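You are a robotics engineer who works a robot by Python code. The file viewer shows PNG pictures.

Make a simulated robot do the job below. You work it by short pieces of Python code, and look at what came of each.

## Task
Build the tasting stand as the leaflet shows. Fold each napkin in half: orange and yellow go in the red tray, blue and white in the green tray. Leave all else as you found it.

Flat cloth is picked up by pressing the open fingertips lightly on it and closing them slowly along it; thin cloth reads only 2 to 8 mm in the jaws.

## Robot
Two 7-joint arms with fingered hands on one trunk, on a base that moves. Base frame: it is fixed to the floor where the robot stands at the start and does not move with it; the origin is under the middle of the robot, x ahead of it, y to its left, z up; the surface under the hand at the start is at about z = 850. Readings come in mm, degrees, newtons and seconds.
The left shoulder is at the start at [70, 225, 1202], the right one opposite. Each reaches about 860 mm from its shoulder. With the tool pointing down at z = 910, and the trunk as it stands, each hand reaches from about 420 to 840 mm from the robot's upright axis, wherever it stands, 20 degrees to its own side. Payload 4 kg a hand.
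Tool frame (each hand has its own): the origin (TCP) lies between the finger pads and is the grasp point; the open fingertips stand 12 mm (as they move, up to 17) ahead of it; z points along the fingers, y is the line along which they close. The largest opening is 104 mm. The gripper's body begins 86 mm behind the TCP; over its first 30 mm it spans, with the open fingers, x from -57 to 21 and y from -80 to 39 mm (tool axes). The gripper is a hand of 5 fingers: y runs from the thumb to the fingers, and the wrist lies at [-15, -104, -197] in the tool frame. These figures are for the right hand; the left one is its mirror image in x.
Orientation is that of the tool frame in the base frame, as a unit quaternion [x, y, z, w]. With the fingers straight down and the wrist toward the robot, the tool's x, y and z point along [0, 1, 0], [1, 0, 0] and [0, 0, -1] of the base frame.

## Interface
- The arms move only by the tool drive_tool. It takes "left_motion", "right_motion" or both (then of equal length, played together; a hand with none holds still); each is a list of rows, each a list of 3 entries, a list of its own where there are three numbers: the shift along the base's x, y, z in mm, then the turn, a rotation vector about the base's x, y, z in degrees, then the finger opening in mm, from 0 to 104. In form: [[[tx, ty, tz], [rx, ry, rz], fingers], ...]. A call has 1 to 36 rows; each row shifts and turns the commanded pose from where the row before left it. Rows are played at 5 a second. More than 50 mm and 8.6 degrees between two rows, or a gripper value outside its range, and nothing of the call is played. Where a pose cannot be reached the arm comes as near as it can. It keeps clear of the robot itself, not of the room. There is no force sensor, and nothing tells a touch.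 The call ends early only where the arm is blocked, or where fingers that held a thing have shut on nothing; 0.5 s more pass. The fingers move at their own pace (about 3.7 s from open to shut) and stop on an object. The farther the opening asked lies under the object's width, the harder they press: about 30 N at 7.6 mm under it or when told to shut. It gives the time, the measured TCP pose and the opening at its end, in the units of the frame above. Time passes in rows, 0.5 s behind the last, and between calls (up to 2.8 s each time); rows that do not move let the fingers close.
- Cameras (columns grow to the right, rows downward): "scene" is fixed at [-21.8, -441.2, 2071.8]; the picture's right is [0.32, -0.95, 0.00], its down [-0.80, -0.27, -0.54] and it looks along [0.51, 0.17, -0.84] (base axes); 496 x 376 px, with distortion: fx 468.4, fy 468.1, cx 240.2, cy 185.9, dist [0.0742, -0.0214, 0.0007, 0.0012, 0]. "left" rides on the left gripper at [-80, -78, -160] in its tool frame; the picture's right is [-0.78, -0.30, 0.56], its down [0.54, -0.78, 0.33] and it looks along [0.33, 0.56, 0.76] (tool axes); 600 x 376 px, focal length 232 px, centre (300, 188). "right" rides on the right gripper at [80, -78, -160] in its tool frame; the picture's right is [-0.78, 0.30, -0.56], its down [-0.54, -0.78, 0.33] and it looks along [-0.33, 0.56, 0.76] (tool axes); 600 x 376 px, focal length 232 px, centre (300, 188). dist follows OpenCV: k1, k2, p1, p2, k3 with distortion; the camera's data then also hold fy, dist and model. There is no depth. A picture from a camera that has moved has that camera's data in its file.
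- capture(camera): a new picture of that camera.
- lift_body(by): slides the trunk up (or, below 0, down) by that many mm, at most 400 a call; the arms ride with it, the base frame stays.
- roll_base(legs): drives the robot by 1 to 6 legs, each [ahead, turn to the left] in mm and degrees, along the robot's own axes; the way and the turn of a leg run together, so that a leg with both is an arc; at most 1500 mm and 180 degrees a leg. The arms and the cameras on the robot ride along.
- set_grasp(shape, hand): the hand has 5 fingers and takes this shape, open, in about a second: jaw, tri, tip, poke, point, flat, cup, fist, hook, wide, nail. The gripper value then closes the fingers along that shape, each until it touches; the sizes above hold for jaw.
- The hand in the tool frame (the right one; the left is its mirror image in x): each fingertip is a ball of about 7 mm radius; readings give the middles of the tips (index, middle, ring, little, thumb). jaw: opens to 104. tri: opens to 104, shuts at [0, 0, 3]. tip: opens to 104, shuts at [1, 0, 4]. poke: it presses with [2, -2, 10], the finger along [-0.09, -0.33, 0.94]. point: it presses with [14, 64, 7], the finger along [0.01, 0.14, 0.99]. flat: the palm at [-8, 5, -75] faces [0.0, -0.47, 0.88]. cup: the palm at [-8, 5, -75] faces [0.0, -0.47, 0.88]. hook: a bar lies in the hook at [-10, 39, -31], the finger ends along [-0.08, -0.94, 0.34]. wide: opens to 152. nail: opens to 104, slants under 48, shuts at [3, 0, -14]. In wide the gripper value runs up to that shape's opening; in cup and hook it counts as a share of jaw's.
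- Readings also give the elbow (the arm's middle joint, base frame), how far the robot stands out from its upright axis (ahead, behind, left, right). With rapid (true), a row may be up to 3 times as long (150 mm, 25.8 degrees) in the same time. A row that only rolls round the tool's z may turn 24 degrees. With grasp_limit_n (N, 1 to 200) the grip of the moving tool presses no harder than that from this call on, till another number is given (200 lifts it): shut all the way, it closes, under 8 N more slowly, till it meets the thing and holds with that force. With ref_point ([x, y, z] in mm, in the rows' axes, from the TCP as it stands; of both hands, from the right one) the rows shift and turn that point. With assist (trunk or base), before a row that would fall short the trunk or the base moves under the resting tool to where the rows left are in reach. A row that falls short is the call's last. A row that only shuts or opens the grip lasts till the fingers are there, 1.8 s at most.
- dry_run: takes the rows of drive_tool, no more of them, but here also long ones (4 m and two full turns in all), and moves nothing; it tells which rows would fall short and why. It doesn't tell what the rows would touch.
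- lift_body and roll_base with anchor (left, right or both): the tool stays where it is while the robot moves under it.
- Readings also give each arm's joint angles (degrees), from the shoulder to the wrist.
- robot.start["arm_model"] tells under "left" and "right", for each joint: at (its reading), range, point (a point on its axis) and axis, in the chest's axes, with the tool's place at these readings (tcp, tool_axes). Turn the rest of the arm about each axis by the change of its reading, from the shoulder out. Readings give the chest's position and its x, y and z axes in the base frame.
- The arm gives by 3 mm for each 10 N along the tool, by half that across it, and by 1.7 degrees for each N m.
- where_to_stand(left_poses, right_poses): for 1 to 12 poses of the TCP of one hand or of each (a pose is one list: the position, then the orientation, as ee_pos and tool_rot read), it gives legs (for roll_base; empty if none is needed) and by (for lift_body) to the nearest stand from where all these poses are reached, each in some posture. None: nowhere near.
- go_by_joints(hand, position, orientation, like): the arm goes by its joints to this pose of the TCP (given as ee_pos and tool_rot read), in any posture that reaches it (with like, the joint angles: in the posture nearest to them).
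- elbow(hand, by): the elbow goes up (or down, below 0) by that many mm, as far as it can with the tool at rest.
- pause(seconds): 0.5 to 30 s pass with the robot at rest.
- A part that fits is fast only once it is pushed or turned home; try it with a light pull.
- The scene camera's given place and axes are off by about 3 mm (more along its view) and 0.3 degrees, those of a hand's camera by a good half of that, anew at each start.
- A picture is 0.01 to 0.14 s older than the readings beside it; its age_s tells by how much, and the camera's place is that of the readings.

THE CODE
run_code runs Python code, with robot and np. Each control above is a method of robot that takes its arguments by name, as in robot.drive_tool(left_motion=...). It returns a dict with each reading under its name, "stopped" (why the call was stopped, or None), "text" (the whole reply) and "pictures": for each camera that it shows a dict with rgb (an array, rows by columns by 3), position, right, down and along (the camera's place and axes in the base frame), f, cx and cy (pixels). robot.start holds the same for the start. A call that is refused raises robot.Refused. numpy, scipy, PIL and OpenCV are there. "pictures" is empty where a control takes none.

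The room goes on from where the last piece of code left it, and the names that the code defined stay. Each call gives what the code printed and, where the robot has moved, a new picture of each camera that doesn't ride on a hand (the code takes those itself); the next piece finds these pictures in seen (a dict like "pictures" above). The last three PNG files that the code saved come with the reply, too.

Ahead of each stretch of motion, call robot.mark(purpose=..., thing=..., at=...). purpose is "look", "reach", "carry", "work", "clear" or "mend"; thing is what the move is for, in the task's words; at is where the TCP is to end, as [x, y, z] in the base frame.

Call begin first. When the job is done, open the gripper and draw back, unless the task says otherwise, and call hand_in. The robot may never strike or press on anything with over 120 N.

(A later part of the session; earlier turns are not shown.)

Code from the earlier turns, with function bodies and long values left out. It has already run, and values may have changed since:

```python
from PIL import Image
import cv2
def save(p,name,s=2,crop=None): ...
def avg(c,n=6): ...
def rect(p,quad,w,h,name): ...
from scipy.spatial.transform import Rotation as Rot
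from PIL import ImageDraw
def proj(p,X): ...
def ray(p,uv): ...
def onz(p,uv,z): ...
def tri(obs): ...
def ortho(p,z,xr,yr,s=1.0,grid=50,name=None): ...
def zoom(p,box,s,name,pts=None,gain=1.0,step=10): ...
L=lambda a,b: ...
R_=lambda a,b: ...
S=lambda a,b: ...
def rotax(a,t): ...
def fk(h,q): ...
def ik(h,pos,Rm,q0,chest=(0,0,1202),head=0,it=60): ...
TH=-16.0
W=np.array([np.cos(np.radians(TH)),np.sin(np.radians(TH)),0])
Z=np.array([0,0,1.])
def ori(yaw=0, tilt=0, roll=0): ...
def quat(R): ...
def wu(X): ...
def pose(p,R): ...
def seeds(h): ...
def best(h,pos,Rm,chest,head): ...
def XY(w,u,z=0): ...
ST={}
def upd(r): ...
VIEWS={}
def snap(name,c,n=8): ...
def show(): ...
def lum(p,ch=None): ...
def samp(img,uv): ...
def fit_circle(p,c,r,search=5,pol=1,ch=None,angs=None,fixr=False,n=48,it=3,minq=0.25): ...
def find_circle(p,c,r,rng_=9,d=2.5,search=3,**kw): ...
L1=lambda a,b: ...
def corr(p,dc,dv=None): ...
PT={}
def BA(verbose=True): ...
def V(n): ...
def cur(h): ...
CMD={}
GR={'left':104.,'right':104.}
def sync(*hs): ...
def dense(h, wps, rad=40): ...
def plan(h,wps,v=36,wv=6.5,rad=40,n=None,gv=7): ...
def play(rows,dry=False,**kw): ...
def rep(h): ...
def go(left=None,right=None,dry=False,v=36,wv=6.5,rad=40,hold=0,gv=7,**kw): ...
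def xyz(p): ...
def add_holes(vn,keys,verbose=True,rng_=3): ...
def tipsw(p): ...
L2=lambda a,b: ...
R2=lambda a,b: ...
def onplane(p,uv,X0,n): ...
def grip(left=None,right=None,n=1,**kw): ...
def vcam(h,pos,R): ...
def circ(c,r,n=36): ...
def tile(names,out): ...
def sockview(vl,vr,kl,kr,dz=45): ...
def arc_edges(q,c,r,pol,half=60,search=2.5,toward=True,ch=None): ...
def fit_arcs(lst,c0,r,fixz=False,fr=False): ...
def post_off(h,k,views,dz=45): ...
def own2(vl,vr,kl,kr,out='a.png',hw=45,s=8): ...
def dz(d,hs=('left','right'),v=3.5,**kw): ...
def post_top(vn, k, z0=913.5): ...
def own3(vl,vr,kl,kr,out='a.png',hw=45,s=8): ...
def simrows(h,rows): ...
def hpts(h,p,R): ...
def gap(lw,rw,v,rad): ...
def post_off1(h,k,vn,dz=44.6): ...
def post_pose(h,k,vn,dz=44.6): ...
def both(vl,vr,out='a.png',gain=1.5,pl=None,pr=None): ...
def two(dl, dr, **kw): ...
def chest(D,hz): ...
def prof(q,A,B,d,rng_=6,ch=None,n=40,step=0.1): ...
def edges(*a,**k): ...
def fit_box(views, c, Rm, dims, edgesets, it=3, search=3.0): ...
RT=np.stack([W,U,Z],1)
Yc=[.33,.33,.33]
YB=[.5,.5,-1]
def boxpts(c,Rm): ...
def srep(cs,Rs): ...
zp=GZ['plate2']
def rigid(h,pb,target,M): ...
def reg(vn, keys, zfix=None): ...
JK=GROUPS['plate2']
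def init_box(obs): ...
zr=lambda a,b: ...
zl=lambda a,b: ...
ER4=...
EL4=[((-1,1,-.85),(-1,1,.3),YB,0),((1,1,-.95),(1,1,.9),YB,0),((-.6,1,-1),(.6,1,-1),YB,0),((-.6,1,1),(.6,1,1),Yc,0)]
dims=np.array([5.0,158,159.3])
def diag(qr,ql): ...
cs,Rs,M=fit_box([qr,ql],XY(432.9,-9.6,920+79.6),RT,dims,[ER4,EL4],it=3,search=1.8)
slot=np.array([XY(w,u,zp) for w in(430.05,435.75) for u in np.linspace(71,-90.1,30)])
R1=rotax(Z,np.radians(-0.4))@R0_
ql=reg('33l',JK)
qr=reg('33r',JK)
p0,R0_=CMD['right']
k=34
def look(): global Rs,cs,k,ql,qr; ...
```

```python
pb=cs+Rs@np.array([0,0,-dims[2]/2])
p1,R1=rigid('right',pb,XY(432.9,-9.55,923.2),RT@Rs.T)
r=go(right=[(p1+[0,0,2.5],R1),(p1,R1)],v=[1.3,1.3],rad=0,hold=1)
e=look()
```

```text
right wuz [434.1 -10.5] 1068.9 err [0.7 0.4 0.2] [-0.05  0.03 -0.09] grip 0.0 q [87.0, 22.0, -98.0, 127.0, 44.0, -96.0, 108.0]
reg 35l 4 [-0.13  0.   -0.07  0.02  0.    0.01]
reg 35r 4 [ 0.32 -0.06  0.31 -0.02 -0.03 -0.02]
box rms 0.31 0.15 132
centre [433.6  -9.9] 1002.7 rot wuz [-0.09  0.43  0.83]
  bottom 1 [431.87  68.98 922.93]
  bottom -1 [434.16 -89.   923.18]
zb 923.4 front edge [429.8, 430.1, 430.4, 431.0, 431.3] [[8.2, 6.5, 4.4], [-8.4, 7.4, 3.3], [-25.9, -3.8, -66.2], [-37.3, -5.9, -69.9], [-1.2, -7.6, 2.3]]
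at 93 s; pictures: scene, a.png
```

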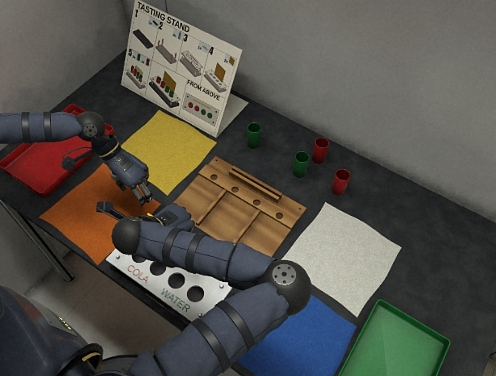

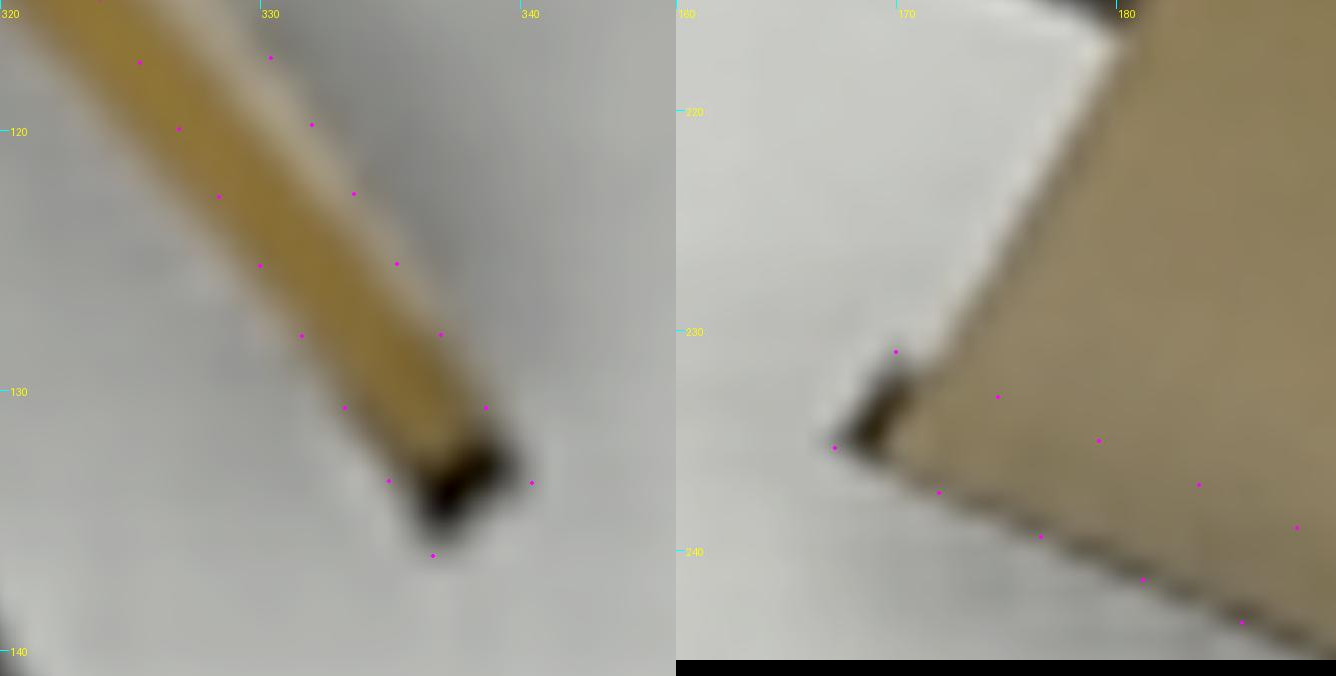

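```python
p0,R0_=CMD['right']; R1=rotax(Z,np.radians(-0.95))@R0_
r=go(right=[(p0+XY(-0.05,0.3,-0.8),R1),(p0+XY(-0.05,0.3,-5.0),R1)],v=[1,2.1],rad=0)
e=look()
```

```text
right wuz [433.8 -10.3] 1063.6 err [ 0.3  0.3 -0.1] [-0.02  0.04 -0.03] grip 0.0 q [87.0, 21.0, -99.0, 127.0, 43.0, -96.0, 109.0]
reg 36l 4 [-0.12  0.06 -0.07  0.02  0.01 -0.  ]
reg 36r 4 [ 0.27 -0.08  0.35 -0.02 -0.03 -0.02]
box rms 0.44 0.25 132
centre [433.2  -9.2] 998.1 rot wuz [-0.14  0.02 -0.42]
  bottom 1 [433.79  69.62 918.29]
  bottom -1 [432.62 -88.38 918.68]
zb 918.1 front edge [431.3, 431.1, 430.9, 430.5, 430.7] [[8.2, 6.5, 4.4], [-8.6, 7.0, 3.8], [-25.9, -3.8, -66.2], [-37.3, -5.9, -69.9], [0.7, -7.8, 2.2]]
at 94 s; pictures: scene, a.png
```

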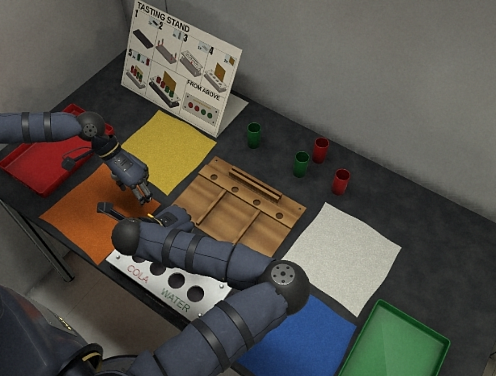

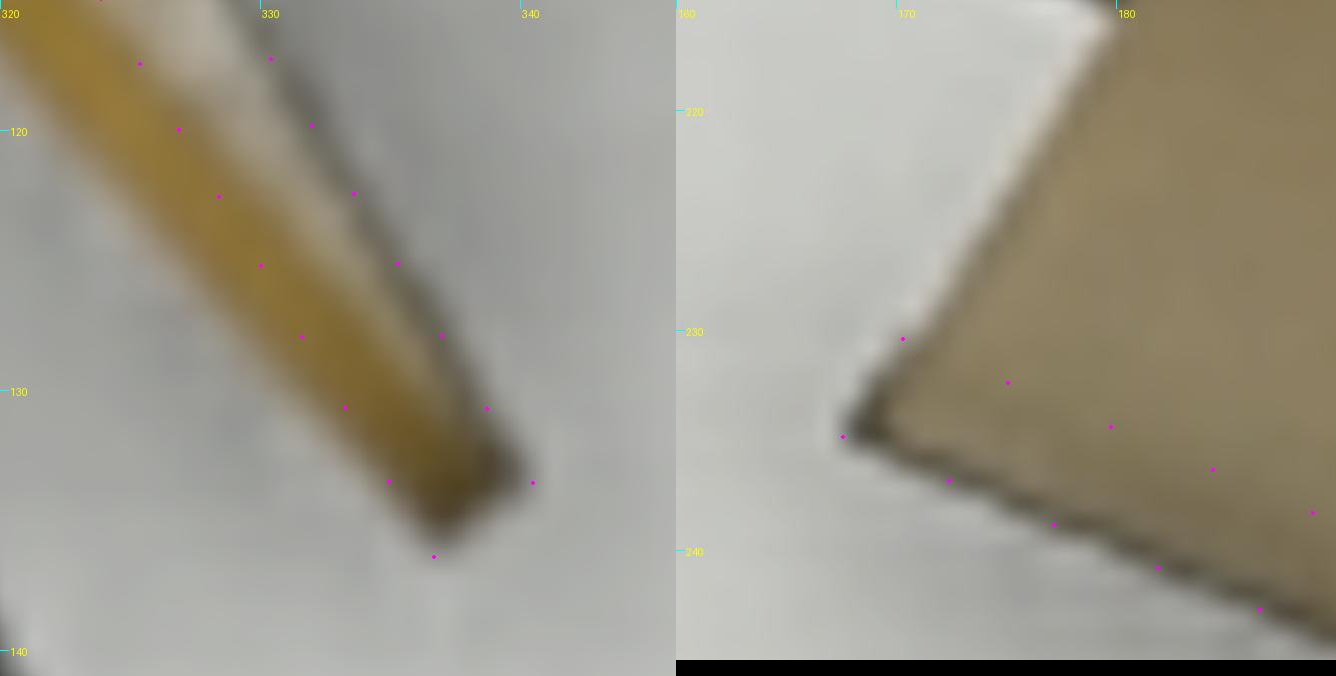

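```python
p0,R0_=CMD['right']
r=go(right=[(p0+XY(-0.3,0,-12),),(p0+XY(-0.3,0,-40),),(p0+XY(-0.3,0,-46.5),)],v=[4,8,3.5],rad=0)
snap('37l','left'); snap('37r','right'); save(VIEWS['37l'],'l.png',2);save(VIEWS['37r'],'r.png',2); print(ST['right_fingertips'])
ql=V('37l');qr=V('37r')
cs,Rs,M=fit_box([qr,ql],XY(432.9,-9.5,873.7+79.6),RT,dims,[[((-1,1,0),(-1,1,.9),Yc,0),((-1,.95,1),(-1,.2,1),[.5,.5,0],0),((1,.95,1),(1,.3,1),YB,0),((-1,-1,-.3),(-1,-1,0),YB,0)],[((1,1,-.3),(1,1,.9),YB,0),((-.6,1,1),(.6,1,1),Yc,0),((1,.95,1),(1,0,1),YB,0)]],it=4,search=2.5); srep(cs,Rs)
```

```text
right wuz [433.4  -9.9] 1019.9 err [0.4 0.7 2.7] [ 0.01 -0.22  0.04] grip 0.0 q [83.0, 21.0, -104.0, 124.0, 36.0, -93.0, 112.0]
[[8.2, 6.5, 4.4], [-8.6, 7.0, 3.8], [-25.9, -3.8, -66.2], [-37.3, -5.9, -69.9], [-1.0, -7.9, 3.7]]
box rms 0.27 0.1 84
centre [432.5  -9.4] 954.1 rot wuz [ 0.02  0.19 -0.37]
  bottom 1 [432.71  69.66 874.45]
  bottom -1 [431.7  -88.34 874.39]
at 97 s; pictures: scene, l.png, r.png
```

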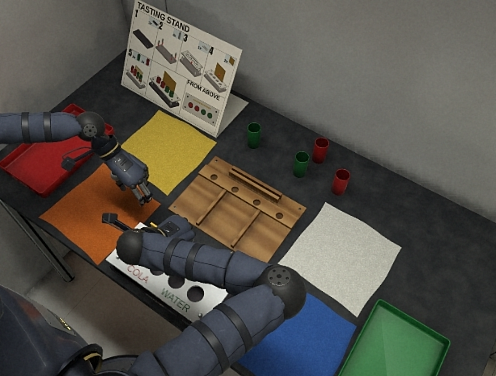

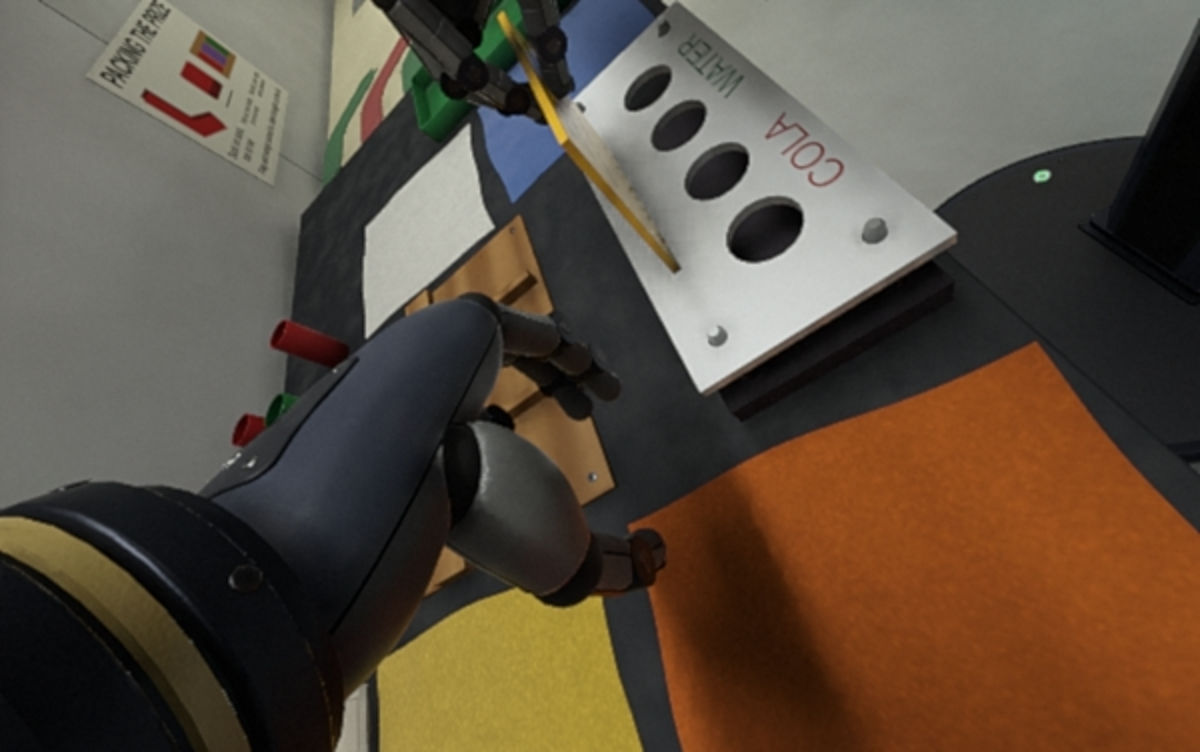

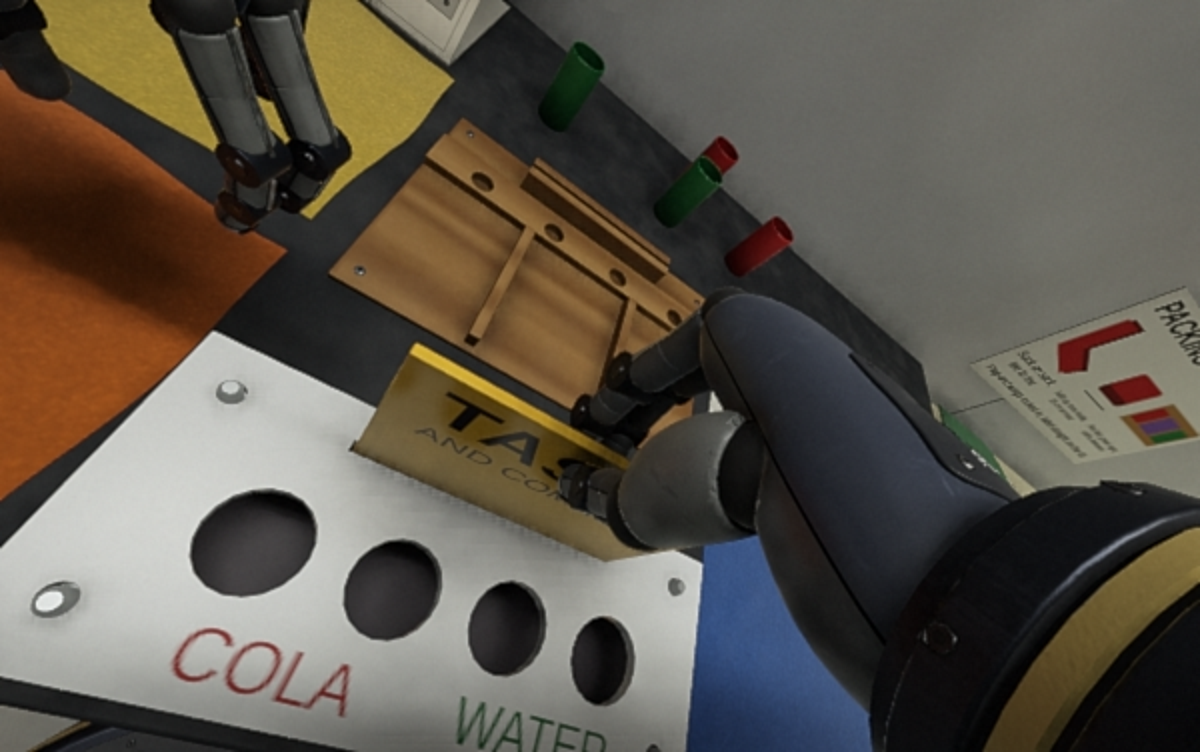

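```python
def handgrid(vn,vh,x0,out,yr=(-100,90),zr=(-130,30),s=5,gain=1.8):
    q=V(vn); h=VIEWS[vh]; Rq=Rot.from_quat(h['q']).as_matrix()
    Y,Zz=np.meshgrid(np.arange(yr[0],yr[1],1/s),np.arange(zr[0],zr[1],1/s))
    X=h['tcp']+np.stack([np.full_like(Y,x0),Y,Zz],-1)@Rq.T; uv=proj(q,X).astype(np.float32)
    im=cv2.remap(q['rgb'],uv[...,0],uv[...,1],cv2.INTER_CUBIC); im=(255*(im/255.)**(1/gain)).astype(np.uint8)
    I=Image.fromarray(im);D=ImageDraw.Draw(I,'RGBA')
    for y in range(yr[0],yr[1],10): D.line([((y-yr[0])*s,0),((y-yr[0])*s,I.height)],fill=(0,255,255,60));D.text(((y-yr[0])*s+1,1),str(y),fill=(255,255,0,255))
    for z in range(zr[0],zr[1],10): D.line([(0,(z-zr[0])*s),(I.width,(z-zr[0])*s)],fill=(0,255,255,60));D.text((1,(z-zr[0])*s+1),str(z),fill=(255,255,0,255))
    I.save(out)
handgrid('37l','37r',8,'a.png');handgrid('2r','2r',8,'b.png');handgrid('20r','20r',8,'c.png')
```

```text
at 97 s; pictures: a.png, b.png, c.png
```

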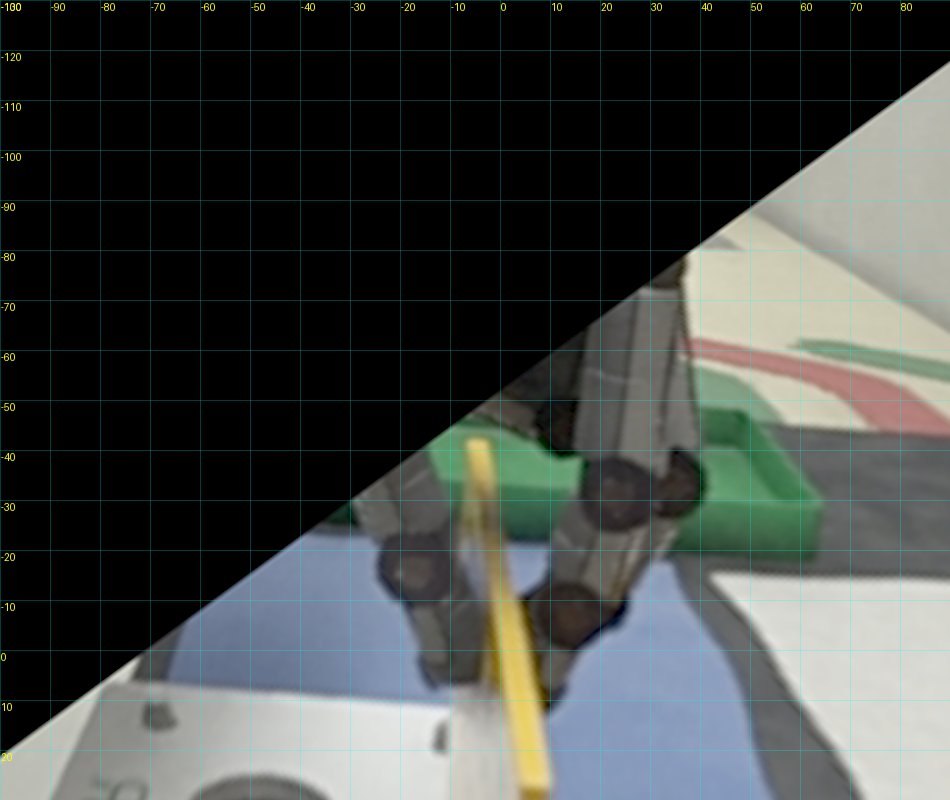

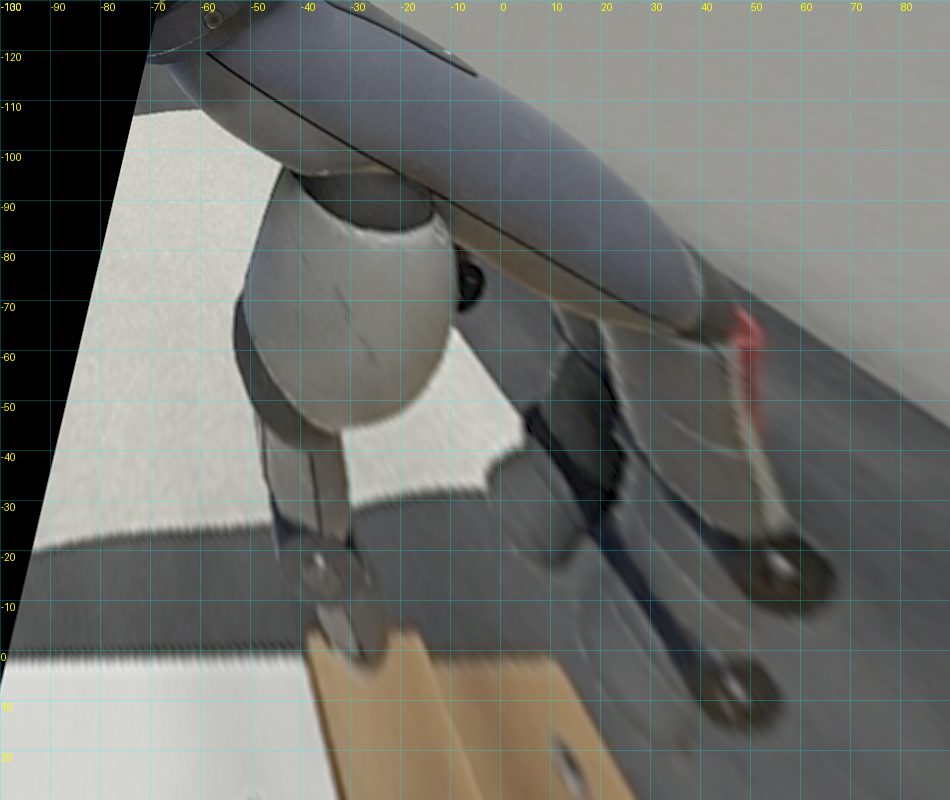

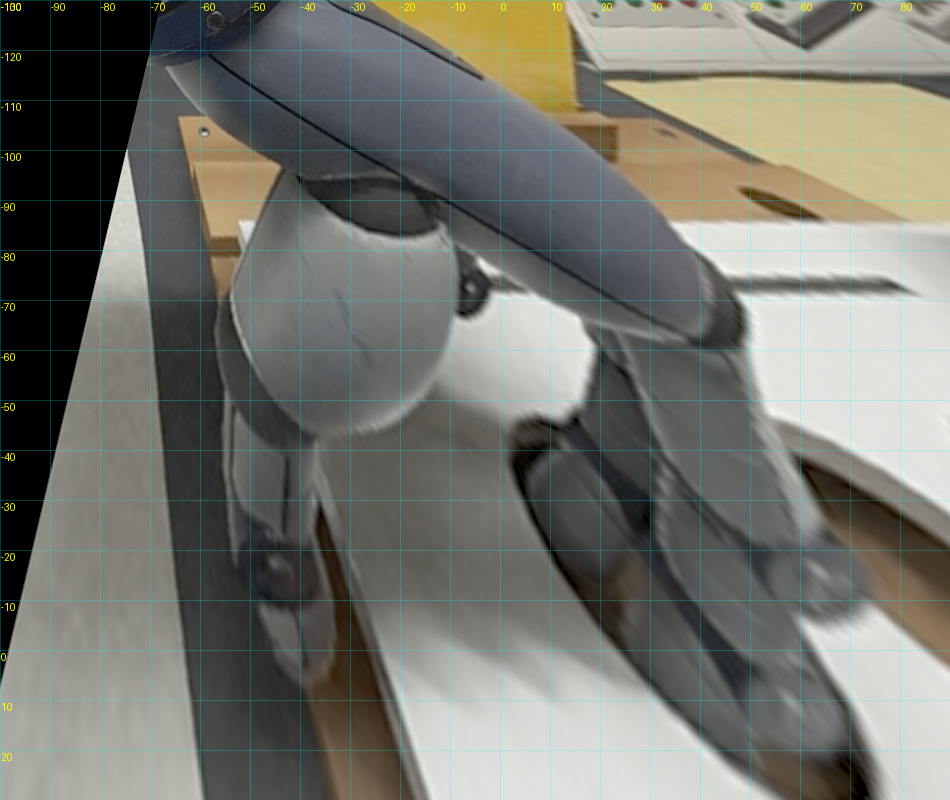

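```python
robot.mark(purpose='clear',thing='sign',at=xyz(CMD['right'][0]+[0,0,45]))
r=grip(right=26)
T=17
rw=[(CMD['right'][0]+[0,0,48],None,28),(XY(560,-110,1085),ori(TH,10),45),(XY(740,-238,1000),ori(TH,T),62)]
lw=[(XY(600,170,1010),ori(TH-45,8),60),(XY(740,100,1000),ori(TH-10,T),62)]
v={'right':[14,30,36],'left':[16,16]}
print(gap(lw,rw,v,25))
r=go(lw,rw,v=v,rad=25,dry=True)
if 'every row' in r['text']:
    robot.mark(purpose='reach',thing='cup',at=xyz(XY(909,-240,923)))
    r=go(lw,rw,v=v,rad=25)
    r=upd(robot.roll_base(legs=[[130,0]])); sync(); rep('left');rep('right'); print(ST['robot x, y, heading'],ST['chest position'],ST['chest axes'])
    snap('40l','left');snap('40r','right');snap('40s','scene');save(VIEWS['40l'],'l.png',2.5);save(VIEWS['40r'],'r.png',2.5)
```

```text
right wuz [433.3  -9.8] 1017.1 err [ 0.3  0.8 -0.1] [-0.02  0.04 -0.03] grip 27.0 q [82.0, 20.0, -104.0, 124.0, 36.0, -93.0, 112.0]
right [[8.3, 20.2, 3.6], [-9.0, 19.3, 3.9], [-25.6, -6.8, -56.3], [-36.5, -8.8, -61.3], [-0.9, -21.4, 3.4]]
[207, 202, 198, 195, 197, 197, 197, 197, 199, 200, 198, 196, 195, 195, 195, 196, 199, 200]
every row is in reach
left fingertips at the last pose, as now bent (base frame): [[766.0, -131.0, 1006.0], [774.0, -116.0, 1006.0], [729.0, -75.0, 1050.0], [731.0, -64.0, 1056.0], [708.0, -93.0, 986.0]]
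right fingertips at the last pose, as now bent (base frame): [[667.0, -430.0, 1002.0], [663.0, -447.0, 1002.0], [617.0, -450.0, 1052.0], [610.0, -460.0, 1057.0], [627.0, -427.0, 991.0]]
left wuz [739.3  99.9] 999.2 err [-0.7  0.  -0.8] [0.25 0.08 0.16] grip 60.4 q [70.0, 25.0, -84.0, 70.0, 30.0, -43.0, 58.0]
right wuz [ 740.3 -237.8] 1000.0 err [0.4 0.1 0. ] [-0.2   0.28  0.02] grip 62.2 q [81.0, 38.0, -104.0, 74.0, 33.0, -36.0, 74.0]
left wuz [869.5  99.2] 997.9 err [0. 0. 0.] [0. 0. 0.] grip 60.4 q [70.0, 25.0, -84.0, 71.0, 30.0, -43.0, 58.0]
right wuz [ 870.4 -238.2] 998.6 err [0. 0. 0.] [0. 0. 0.] grip 62.2 q [81.0, 38.0, -103.0, 74.0, 32.0, -36.0, 74.0]
[126.4, -38.3, -16.1] [126.0, -36.3, 1312.2] [[0.9611, -0.2763, -0.0019], [0.2763, 0.9611, 0.0001], [0.0018, -0.0006, 1.0]]
at 104 s; pictures: scene, l.png, r.png
```

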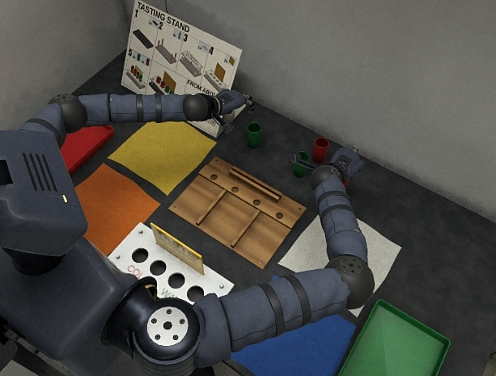

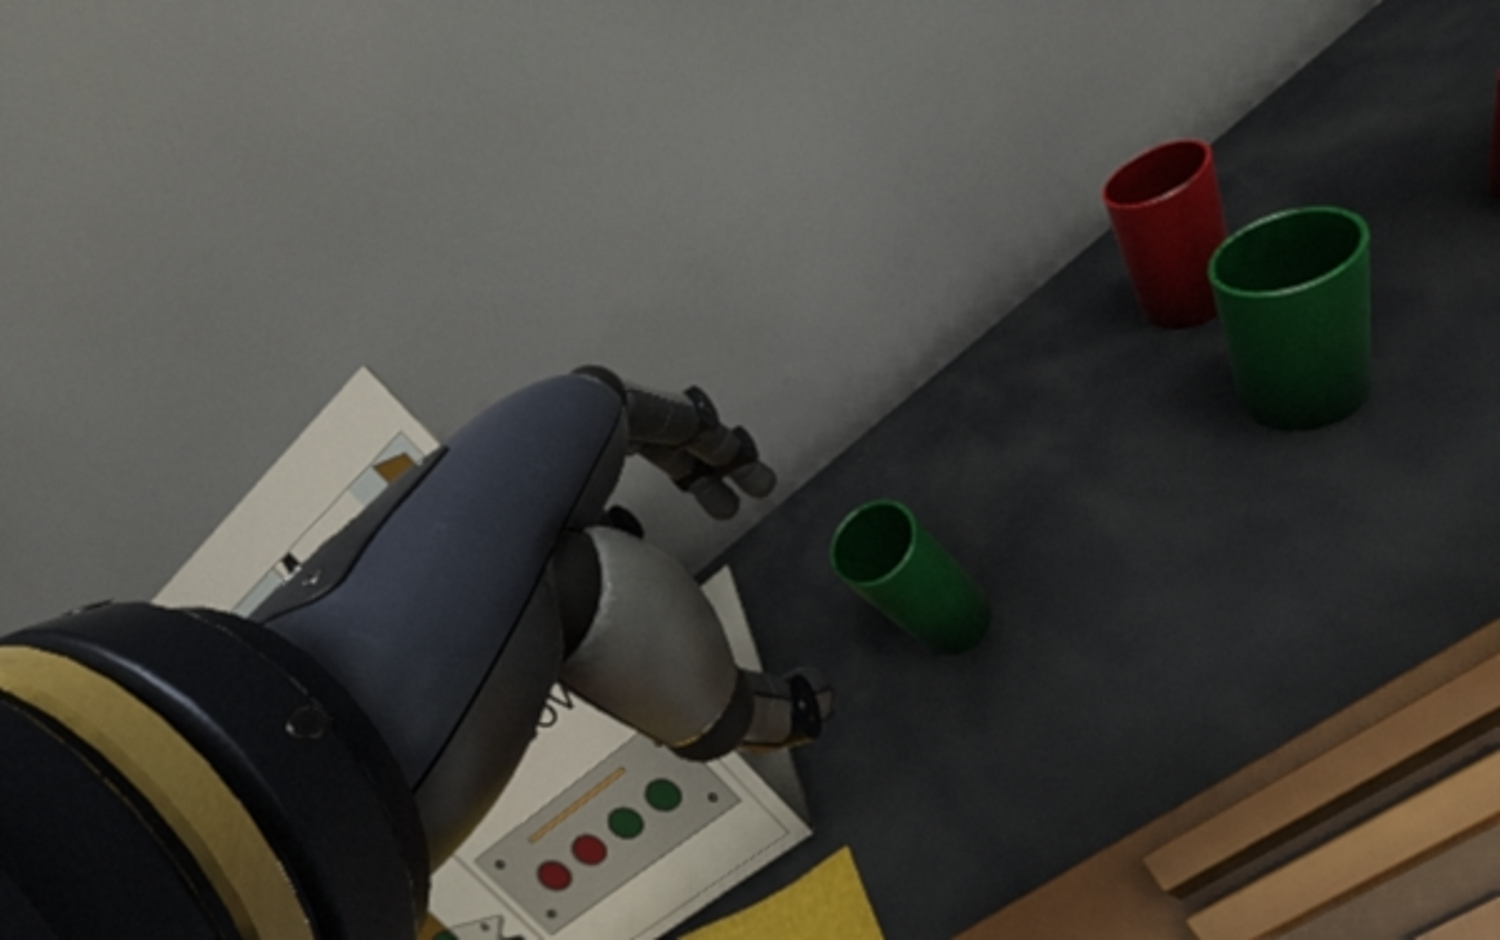

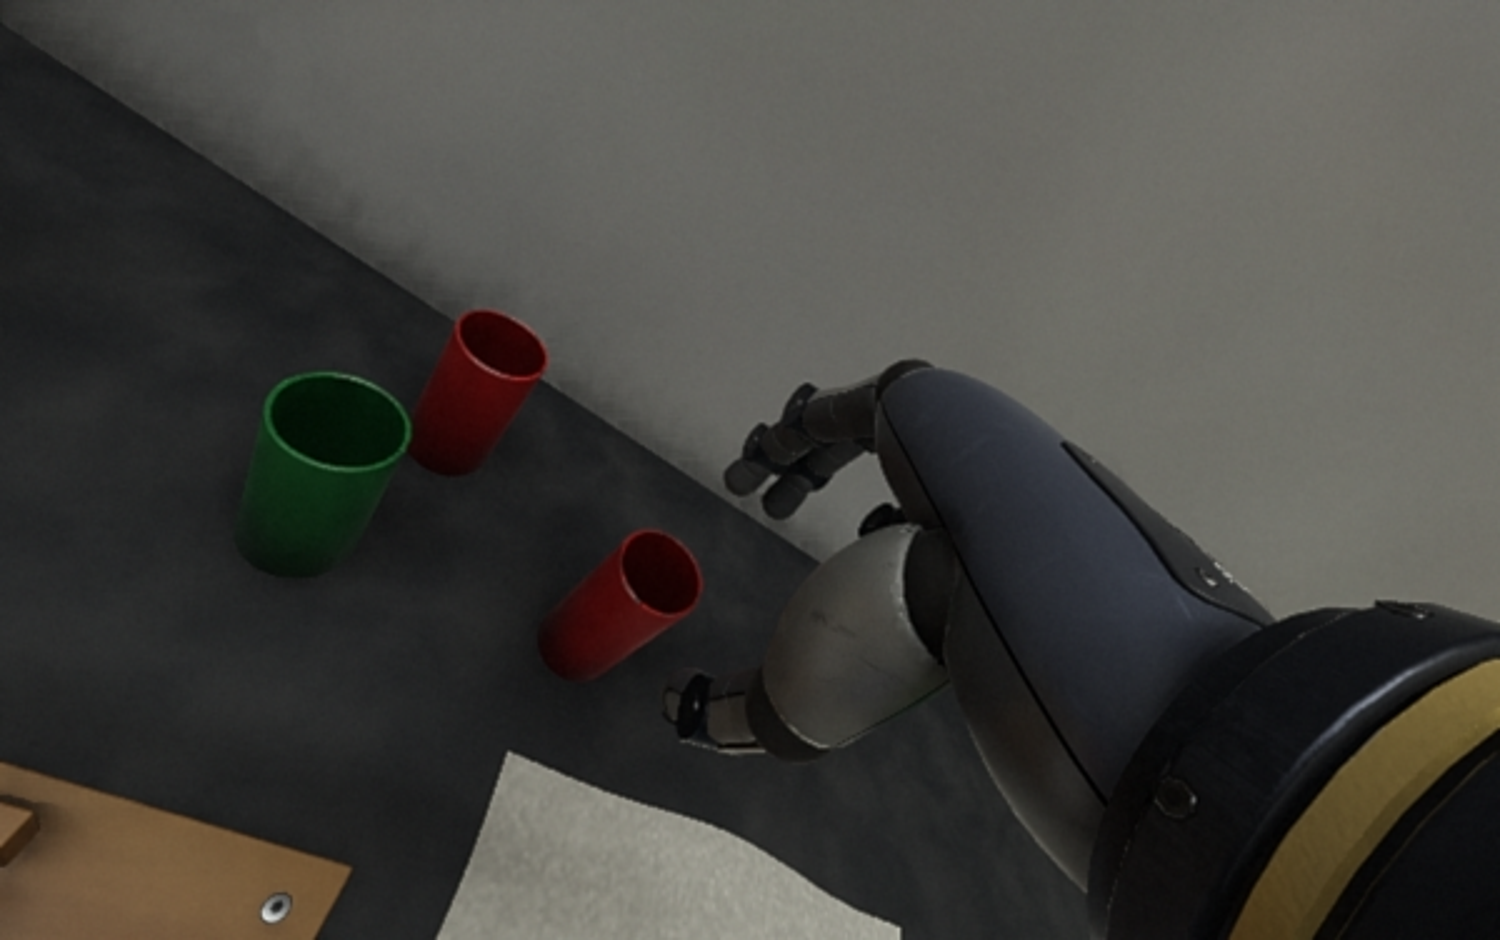

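```python
CH={'g':[0,1,0],'r':[1,0,0]}
for k_,vs in[('g1',['40l','25r','2l']),('g2',['40l','40r','2r']),('r1',['40l','40r']),('r2',['40r','0r'])]:
    ob=[]
    for vn in vs:
        f=fit_circle(V(vn),PT[k_]+W*1.5,18.5,3,pol=1,ch=CH[k_[0]],minq=0.1); print(k_,vn,wu(f['c']),round(f['r'],2),round(f['rms'],2),f['n']); ob.append((V(vn),f['uv']))
        if vn in('40l','40r'):
            q=V(vn); c=np.r_[f['c'][:2],853]; col=[-.5,1,-.5] if k_[0]=='g' else [1,-.5,-.5]
            a,ra=fit_arcs([(q,arc_edges(q,c,20,-1,half=70,search=4,ch=col))],c,20,fixz=True,fr=True); print('    foot',wu(a),a[3].round(2),round(ra,2))
            c=f['c'];a,ra=fit_arcs([(q,arc_edges(q,c,20.5,-1,half=80,search=3,ch=col,toward=False))],c,20.5,fixz=True,fr=True); print('    far rim',wu(a),a[3].round(2),round(ra,2))
    X,e_=tri(ob); print('  ->',wu(X),X[2],e_)
q=V('40r');zoom(q,(85,110,295,285),6,'a.png',gain=1.7,pts=proj(q,np.vstack([circ(PT[k_]+W*1.5-Z*d,20.5,24) for k_ in('g2','r2','r1') for d in(0,82.5)])))
```

```text
g1 40l [908.5  72. ] 18.96 0.16 48
    foot [907.8  71.7] 19.74 1.18
    far rim [909.9  72.2] 20.95 0.33
g1 25r [909.6  72.5] 19.05 0.24 48
g1 2l [909.   72.1] 18.49 0.41 48
  -> [909.6  72.3] 934.6 [-0.31 -0.17 -0.03  0.35  0.06  0.1 ]
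g2 40l [ 896.4 -109.8] 19.09 0.21 48
    foot [ 895.7 -109. ] 20.05 1.19
    far rim [ 897.5 -110.6] 20.92 0.25
g2 40r [ 896.7 -109.3] 19.29 0.1 48
    foot [ 897.  -109.5] 20.26 1.29
    far rim [ 897.3 -109.3] 21.22 0.18
g2 2r [ 896.6 -110. ] 18.92 0.28 48
  -> [ 896.2 -109.5] 935.8 [-0.05 -0.12 -0.    0.19 -0.15 -0.19]
r1 40l [ 978.1 -132.2] 18.99 0.37 48
    foot [ 976.2 -130.4] 18.52 1.47
    far rim [ 978.2 -132.3] 21.29 0.33
r1 40r [ 978.4 -131.3] 19.15 0.25 48
    foot [ 973.5 -133. ] 17.01 0.87
    far rim [ 979.  -131.6] 21.07 0.3
  -> [ 977.2 -131.4] 936.2 [-0.08 -0.08 -0.06  0.1 ]
r2 40r [ 908.9 -239.7] 19.17 0.15 48
    foot [ 909.2 -240. ] 20.86 0.38
    far rim [ 909.4 -240.1] 21.26 0.24
r2 0r [ 909.3 -240.2] 18.04 0.46 48
  -> [ 909.2 -239.9] 935.0 [ 0.09 -0.01 -0.18 -0.02]
at 104 s; pictures: a.png
```

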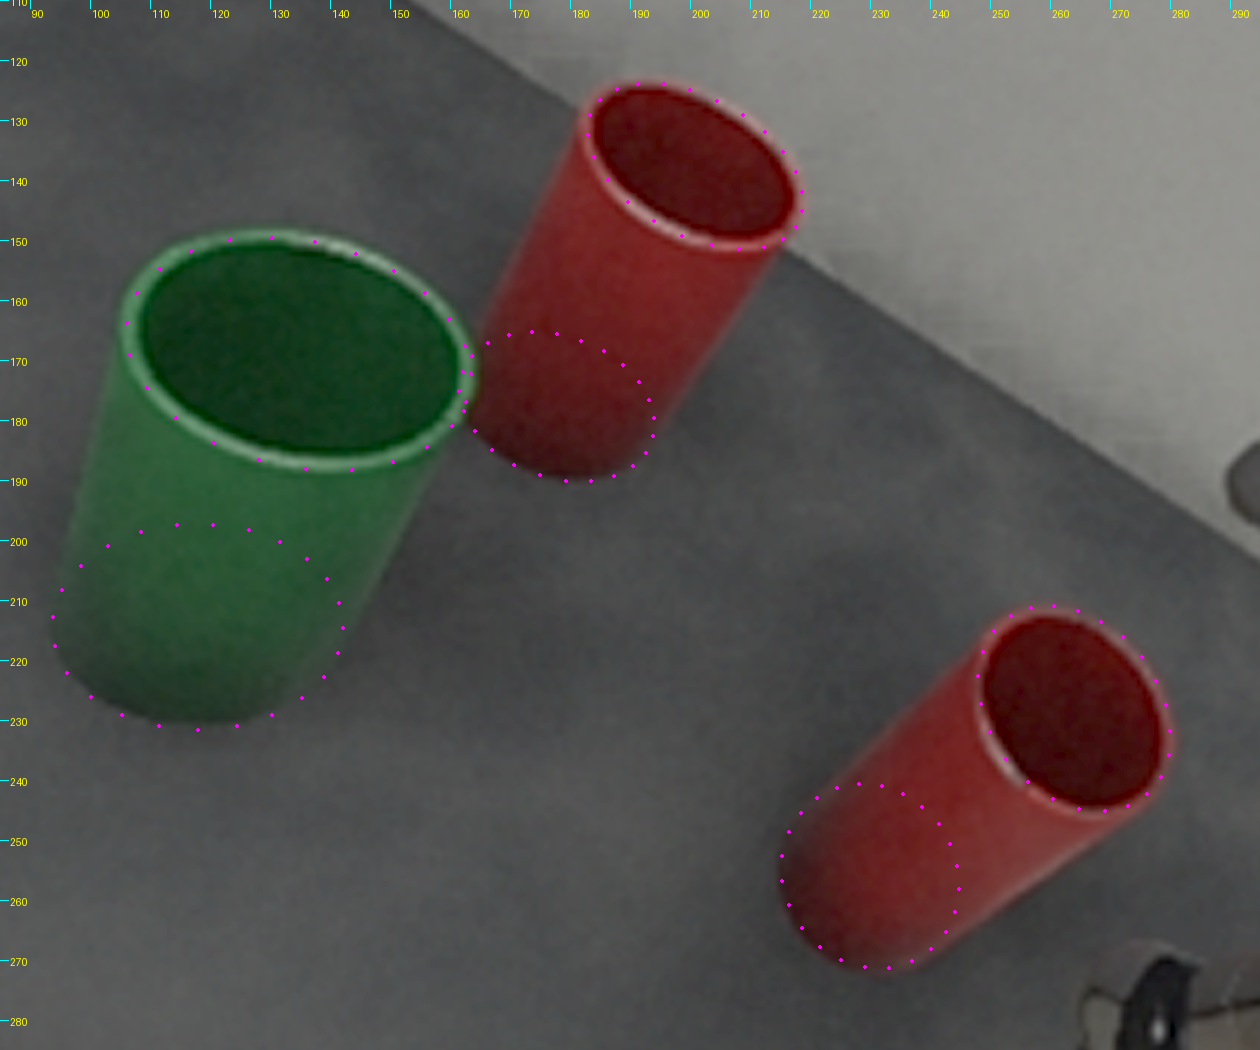

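```python
CUP={'g1':XY(909.1,72.2,935.3),'g2':XY(896.6,-109.6,935.3),'r1':XY(978.2,-131.6,935.3),'r2':XY(909.2,-239.9,935.3)}
def cuppose(k_,yaw):
    R=ori(TH+yaw,T); hd=rotax(Z,np.radians(TH+yaw))@[1,0,0]; return CUP[k_]-1.2*hd-12.5*Z,R
pl,Rl=cuppose('g1',-10); pr,Rr=cuppose('r2',0)
lw=[(pl+[0,0,42],Rl,62),(pl,Rl,58)]; rw=[(pr+[0,0,42],Rr,62),(pr,Rr,58)]
r=go(lw,rw,v=[20,12],rad=14,dry=True)
if 'every row' in r['text']:
    r=go(lw,rw,v=[20,12],rad=14)
    r=grip(0,0,n=2,grasp_limit_n=7)
    snap('41l','left');snap('41r','right')
    both('41l','41r',pl=np.vstack([circ(CUP['g1'],21,24),circ(CUP['g1']-82.5*Z,21,24)]),pr=np.vstack([circ(CUP['r2'],21,24),circ(CUP['r2']-82.5*Z,21,24)]))
```

```text
every row is in reach
left fingertips at the last pose, as now bent (base frame): [[920.0, -204.0, 931.0], [928.0, -189.0, 932.0], [881.0, -147.0, 975.0], [883.0, -136.0, 981.0], [858.0, -164.0, 910.0]]
right fingertips at the last pose, as now bent (base frame): [[844.0, -482.0, 932.0], [839.0, -499.0, 932.0], [776.0, -498.0, 975.0], [770.0, -509.0, 980.0], [770.0, -470.0, 910.0]]
left wuz [906.2  72.2] 924.3 err [-1.7  0.3  1.5] [-0.13  0.08 -0.15] grip 58.1 q [65.0, 10.0, -84.0, 43.0, 29.0, -29.0, 54.0]
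right wuz [ 906.4 -239.8] 924.8 err [-1.5  0.5  2. ] [-0.   -0.17 -0.11] grip 58.7 q [72.0, 27.0, -102.0, 50.0, 32.0, -24.0, 71.0]
left wuz [906.3  72.6] 924.3 err [-1.5  0.7  1.5] [-0.08 -0.01 -0.04] grip 0.0 q [65.0, 10.0, -84.0, 43.0, 29.0, -29.0, 54.0]
right wuz [ 906.7 -240. ] 924.4 err [-1.3  0.3  1.6] [-0.   -0.17 -0.11] grip 35.4 q [72.0, 27.0, -102.0, 50.0, 32.0, -24.0, 71.0]
left [[-9.4, 3.1, 4.4], [9.6, 3.4, 2.7], [24.9, -7.4, -57.2], [37.0, -9.0, -63.4], [-0.2, -5.9, 3.8]]
right [[8.7, 23.8, 3.7], [-9.5, 24.4, 4.2], [-25.0, -5.3, -64.8], [-37.8, -5.2, -70.4], [-0.7, -28.0, 3.3]]
at 109 s; pictures: scene, a.png
```

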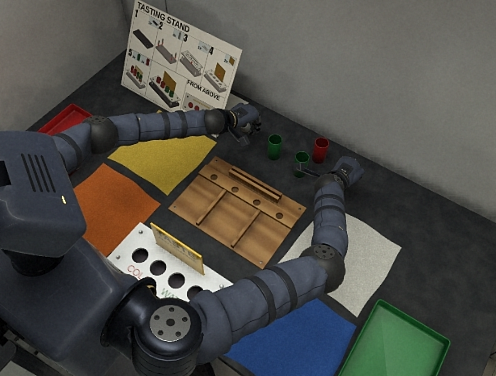

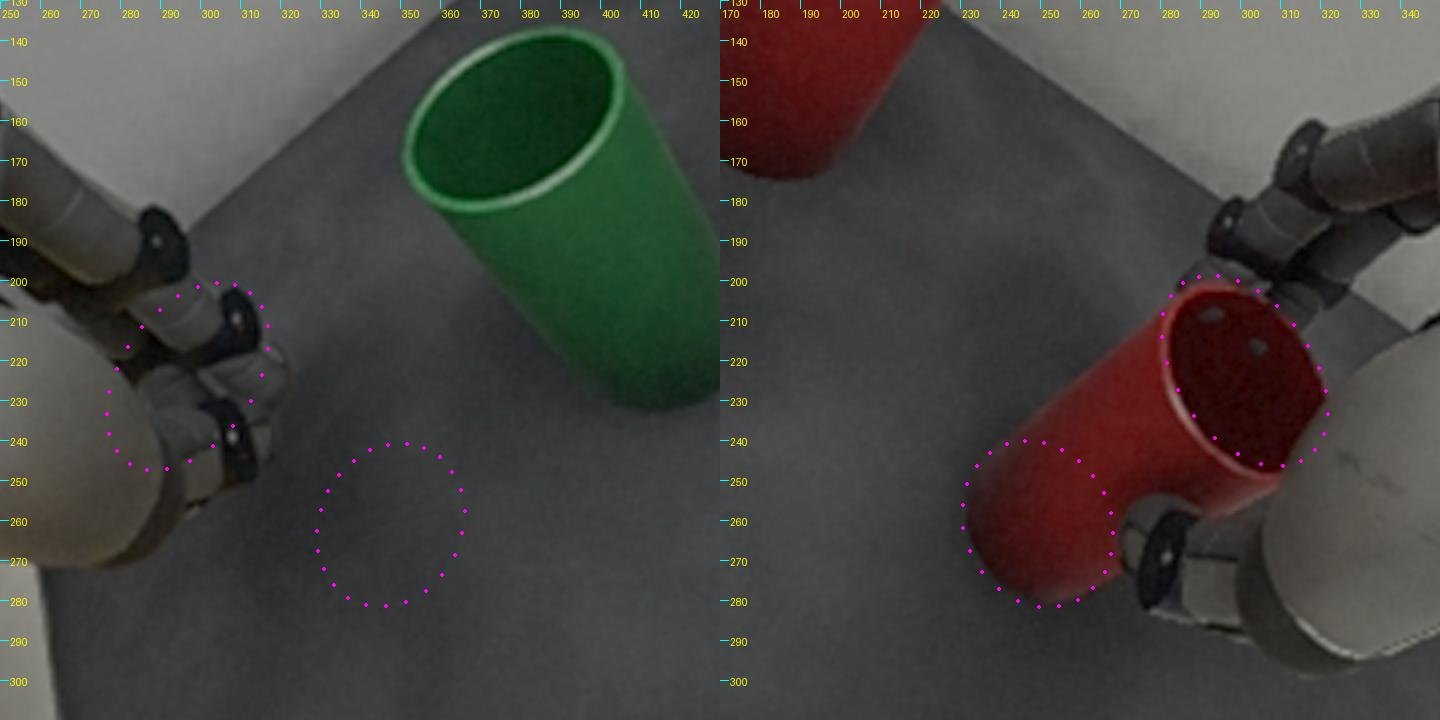

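```python
save(VIEWS['41l'],'l.png',2);save(VIEWS['41r'],'r.png',2)
q=V('41l'); c=onz(q,np.array([250+515/4,130+120/4]),935.3); f=fit_circle(q,c,19,4,pol=1,ch=CH['g'],minq=0.1); print(wu(f['c']),f['r'],f['rms'])
q=V('41r'); 
for z in(934,935.3,936.6):
    f2=fit_circle(q,np.r_[CUP['r2'][:2],z],19,4,pol=1,ch=CH['r'],minq=0.1); print(z,wu(f2['c']),f2['r'],f2['rms'])
for k_ in('g2','r1'):
    f3=fit_circle(q,CUP[k_],19,4,pol=1,ch=CH[k_[0]],minq=0.1); print(k_,f3 and (wu(f3['c']),f3['r'],f3['rms']))
```

```text
[907.3  -7.7] 19.146820357909554 0.11895855148247626
934 [ 908.1 -241.8] 20.474176974391508 0.5946314499524683
935.3 [ 906.7 -240.9] 20.260096290606963 0.5792023940643504
936.6 [ 905.4 -240. ] 20.01505429147135 0.5770699585763363
g2 (array([ 896.7, -109.6]), np.float64(19.32816022239802), np.float64(0.06287224042074441))
r1 (array([ 978.3, -131.6]), np.float64(19.220726835650648), np.float64(0.21525731378880358))
at 109 s; pictures: l.png, r.png
```

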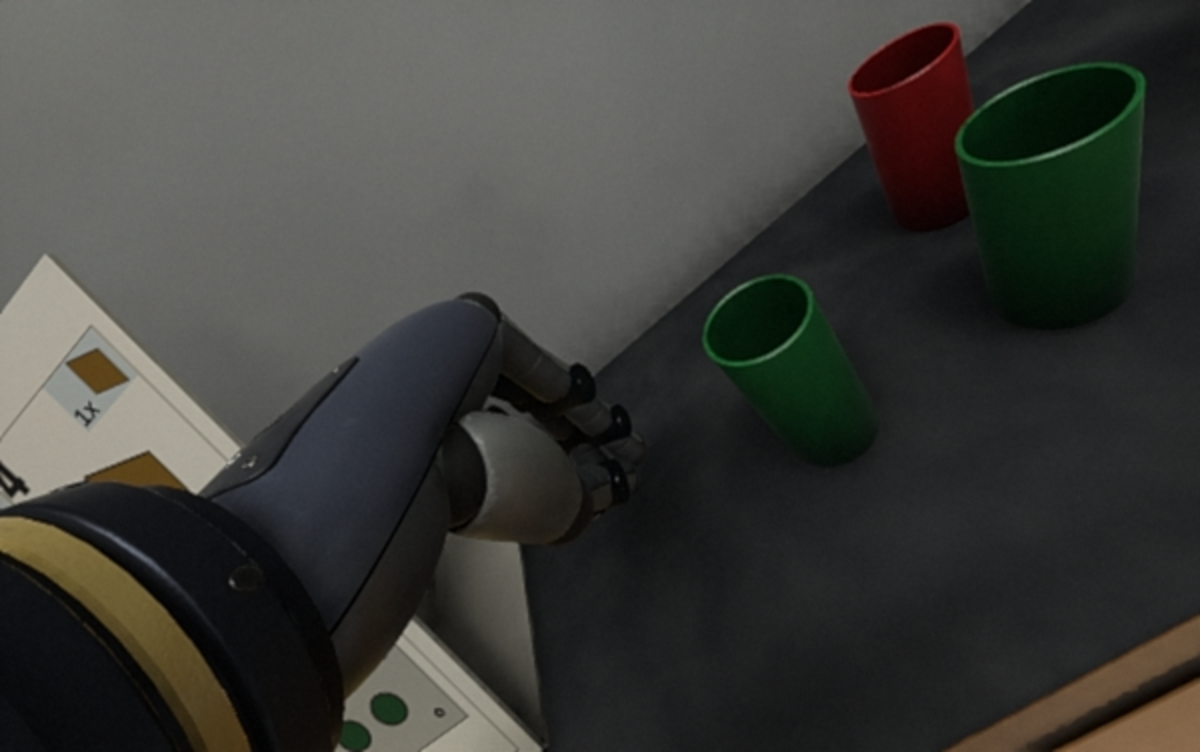

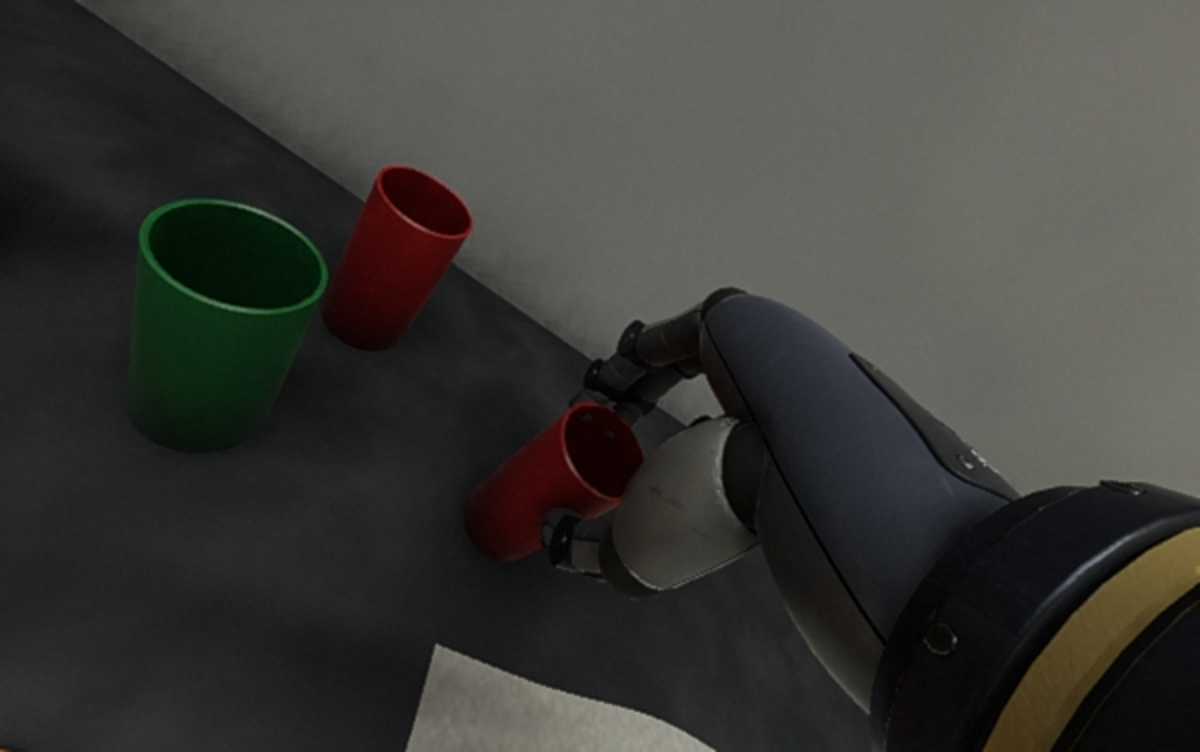

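```python
CUP['g1']=XY(907.4,-7.7,935.3)
def cuppose(k_,yaw,dep=16,t=None):
    R=ori(TH+yaw,t or T); hd=rotax(Z,np.radians(TH+yaw))@[1,0,0]; return CUP[k_]-1.2*hd-dep*Z,R
sync('left')
pl,Rl=cuppose('g1',-17)
lw=[(CMD['left'][0]+XY(-4,0,40),None,30),(pl+[0,0,46],Rl,62),(pl,Rl,58)]
GR['right']=33
rw=[(CMD['right'][0]+[0,0,25],None,33),(XY(880,-245,1005),None,33)]
v={'left':[10,18,12],'right':[6,8]}
print(gap(lw,rw,v,14))
r=go(lw,rw,v=v,rad=14,gv=5.5,dry=True)
```

```text
[175, 175, 176, 175, 172, 162, 149, 136, 124, 118, 122, 129, 139, 144]
every row is in reach
left fingertips at the last pose, as now bent (base frame): [[867.0, -267.0, 916.0], [877.0, -251.0, 917.0], [863.0, -223.0, 972.0], [866.0, -213.0, 977.0], [865.0, -254.0, 915.0]]
right fingertips at the last pose, as now bent (base frame): [[803.0, -475.0, 1010.0], [798.0, -493.0, 1010.0], [747.0, -495.0, 1067.0], [741.0, -506.0, 1072.0], [752.0, -470.0, 996.0]]
at 109 s; pictures: scene
```

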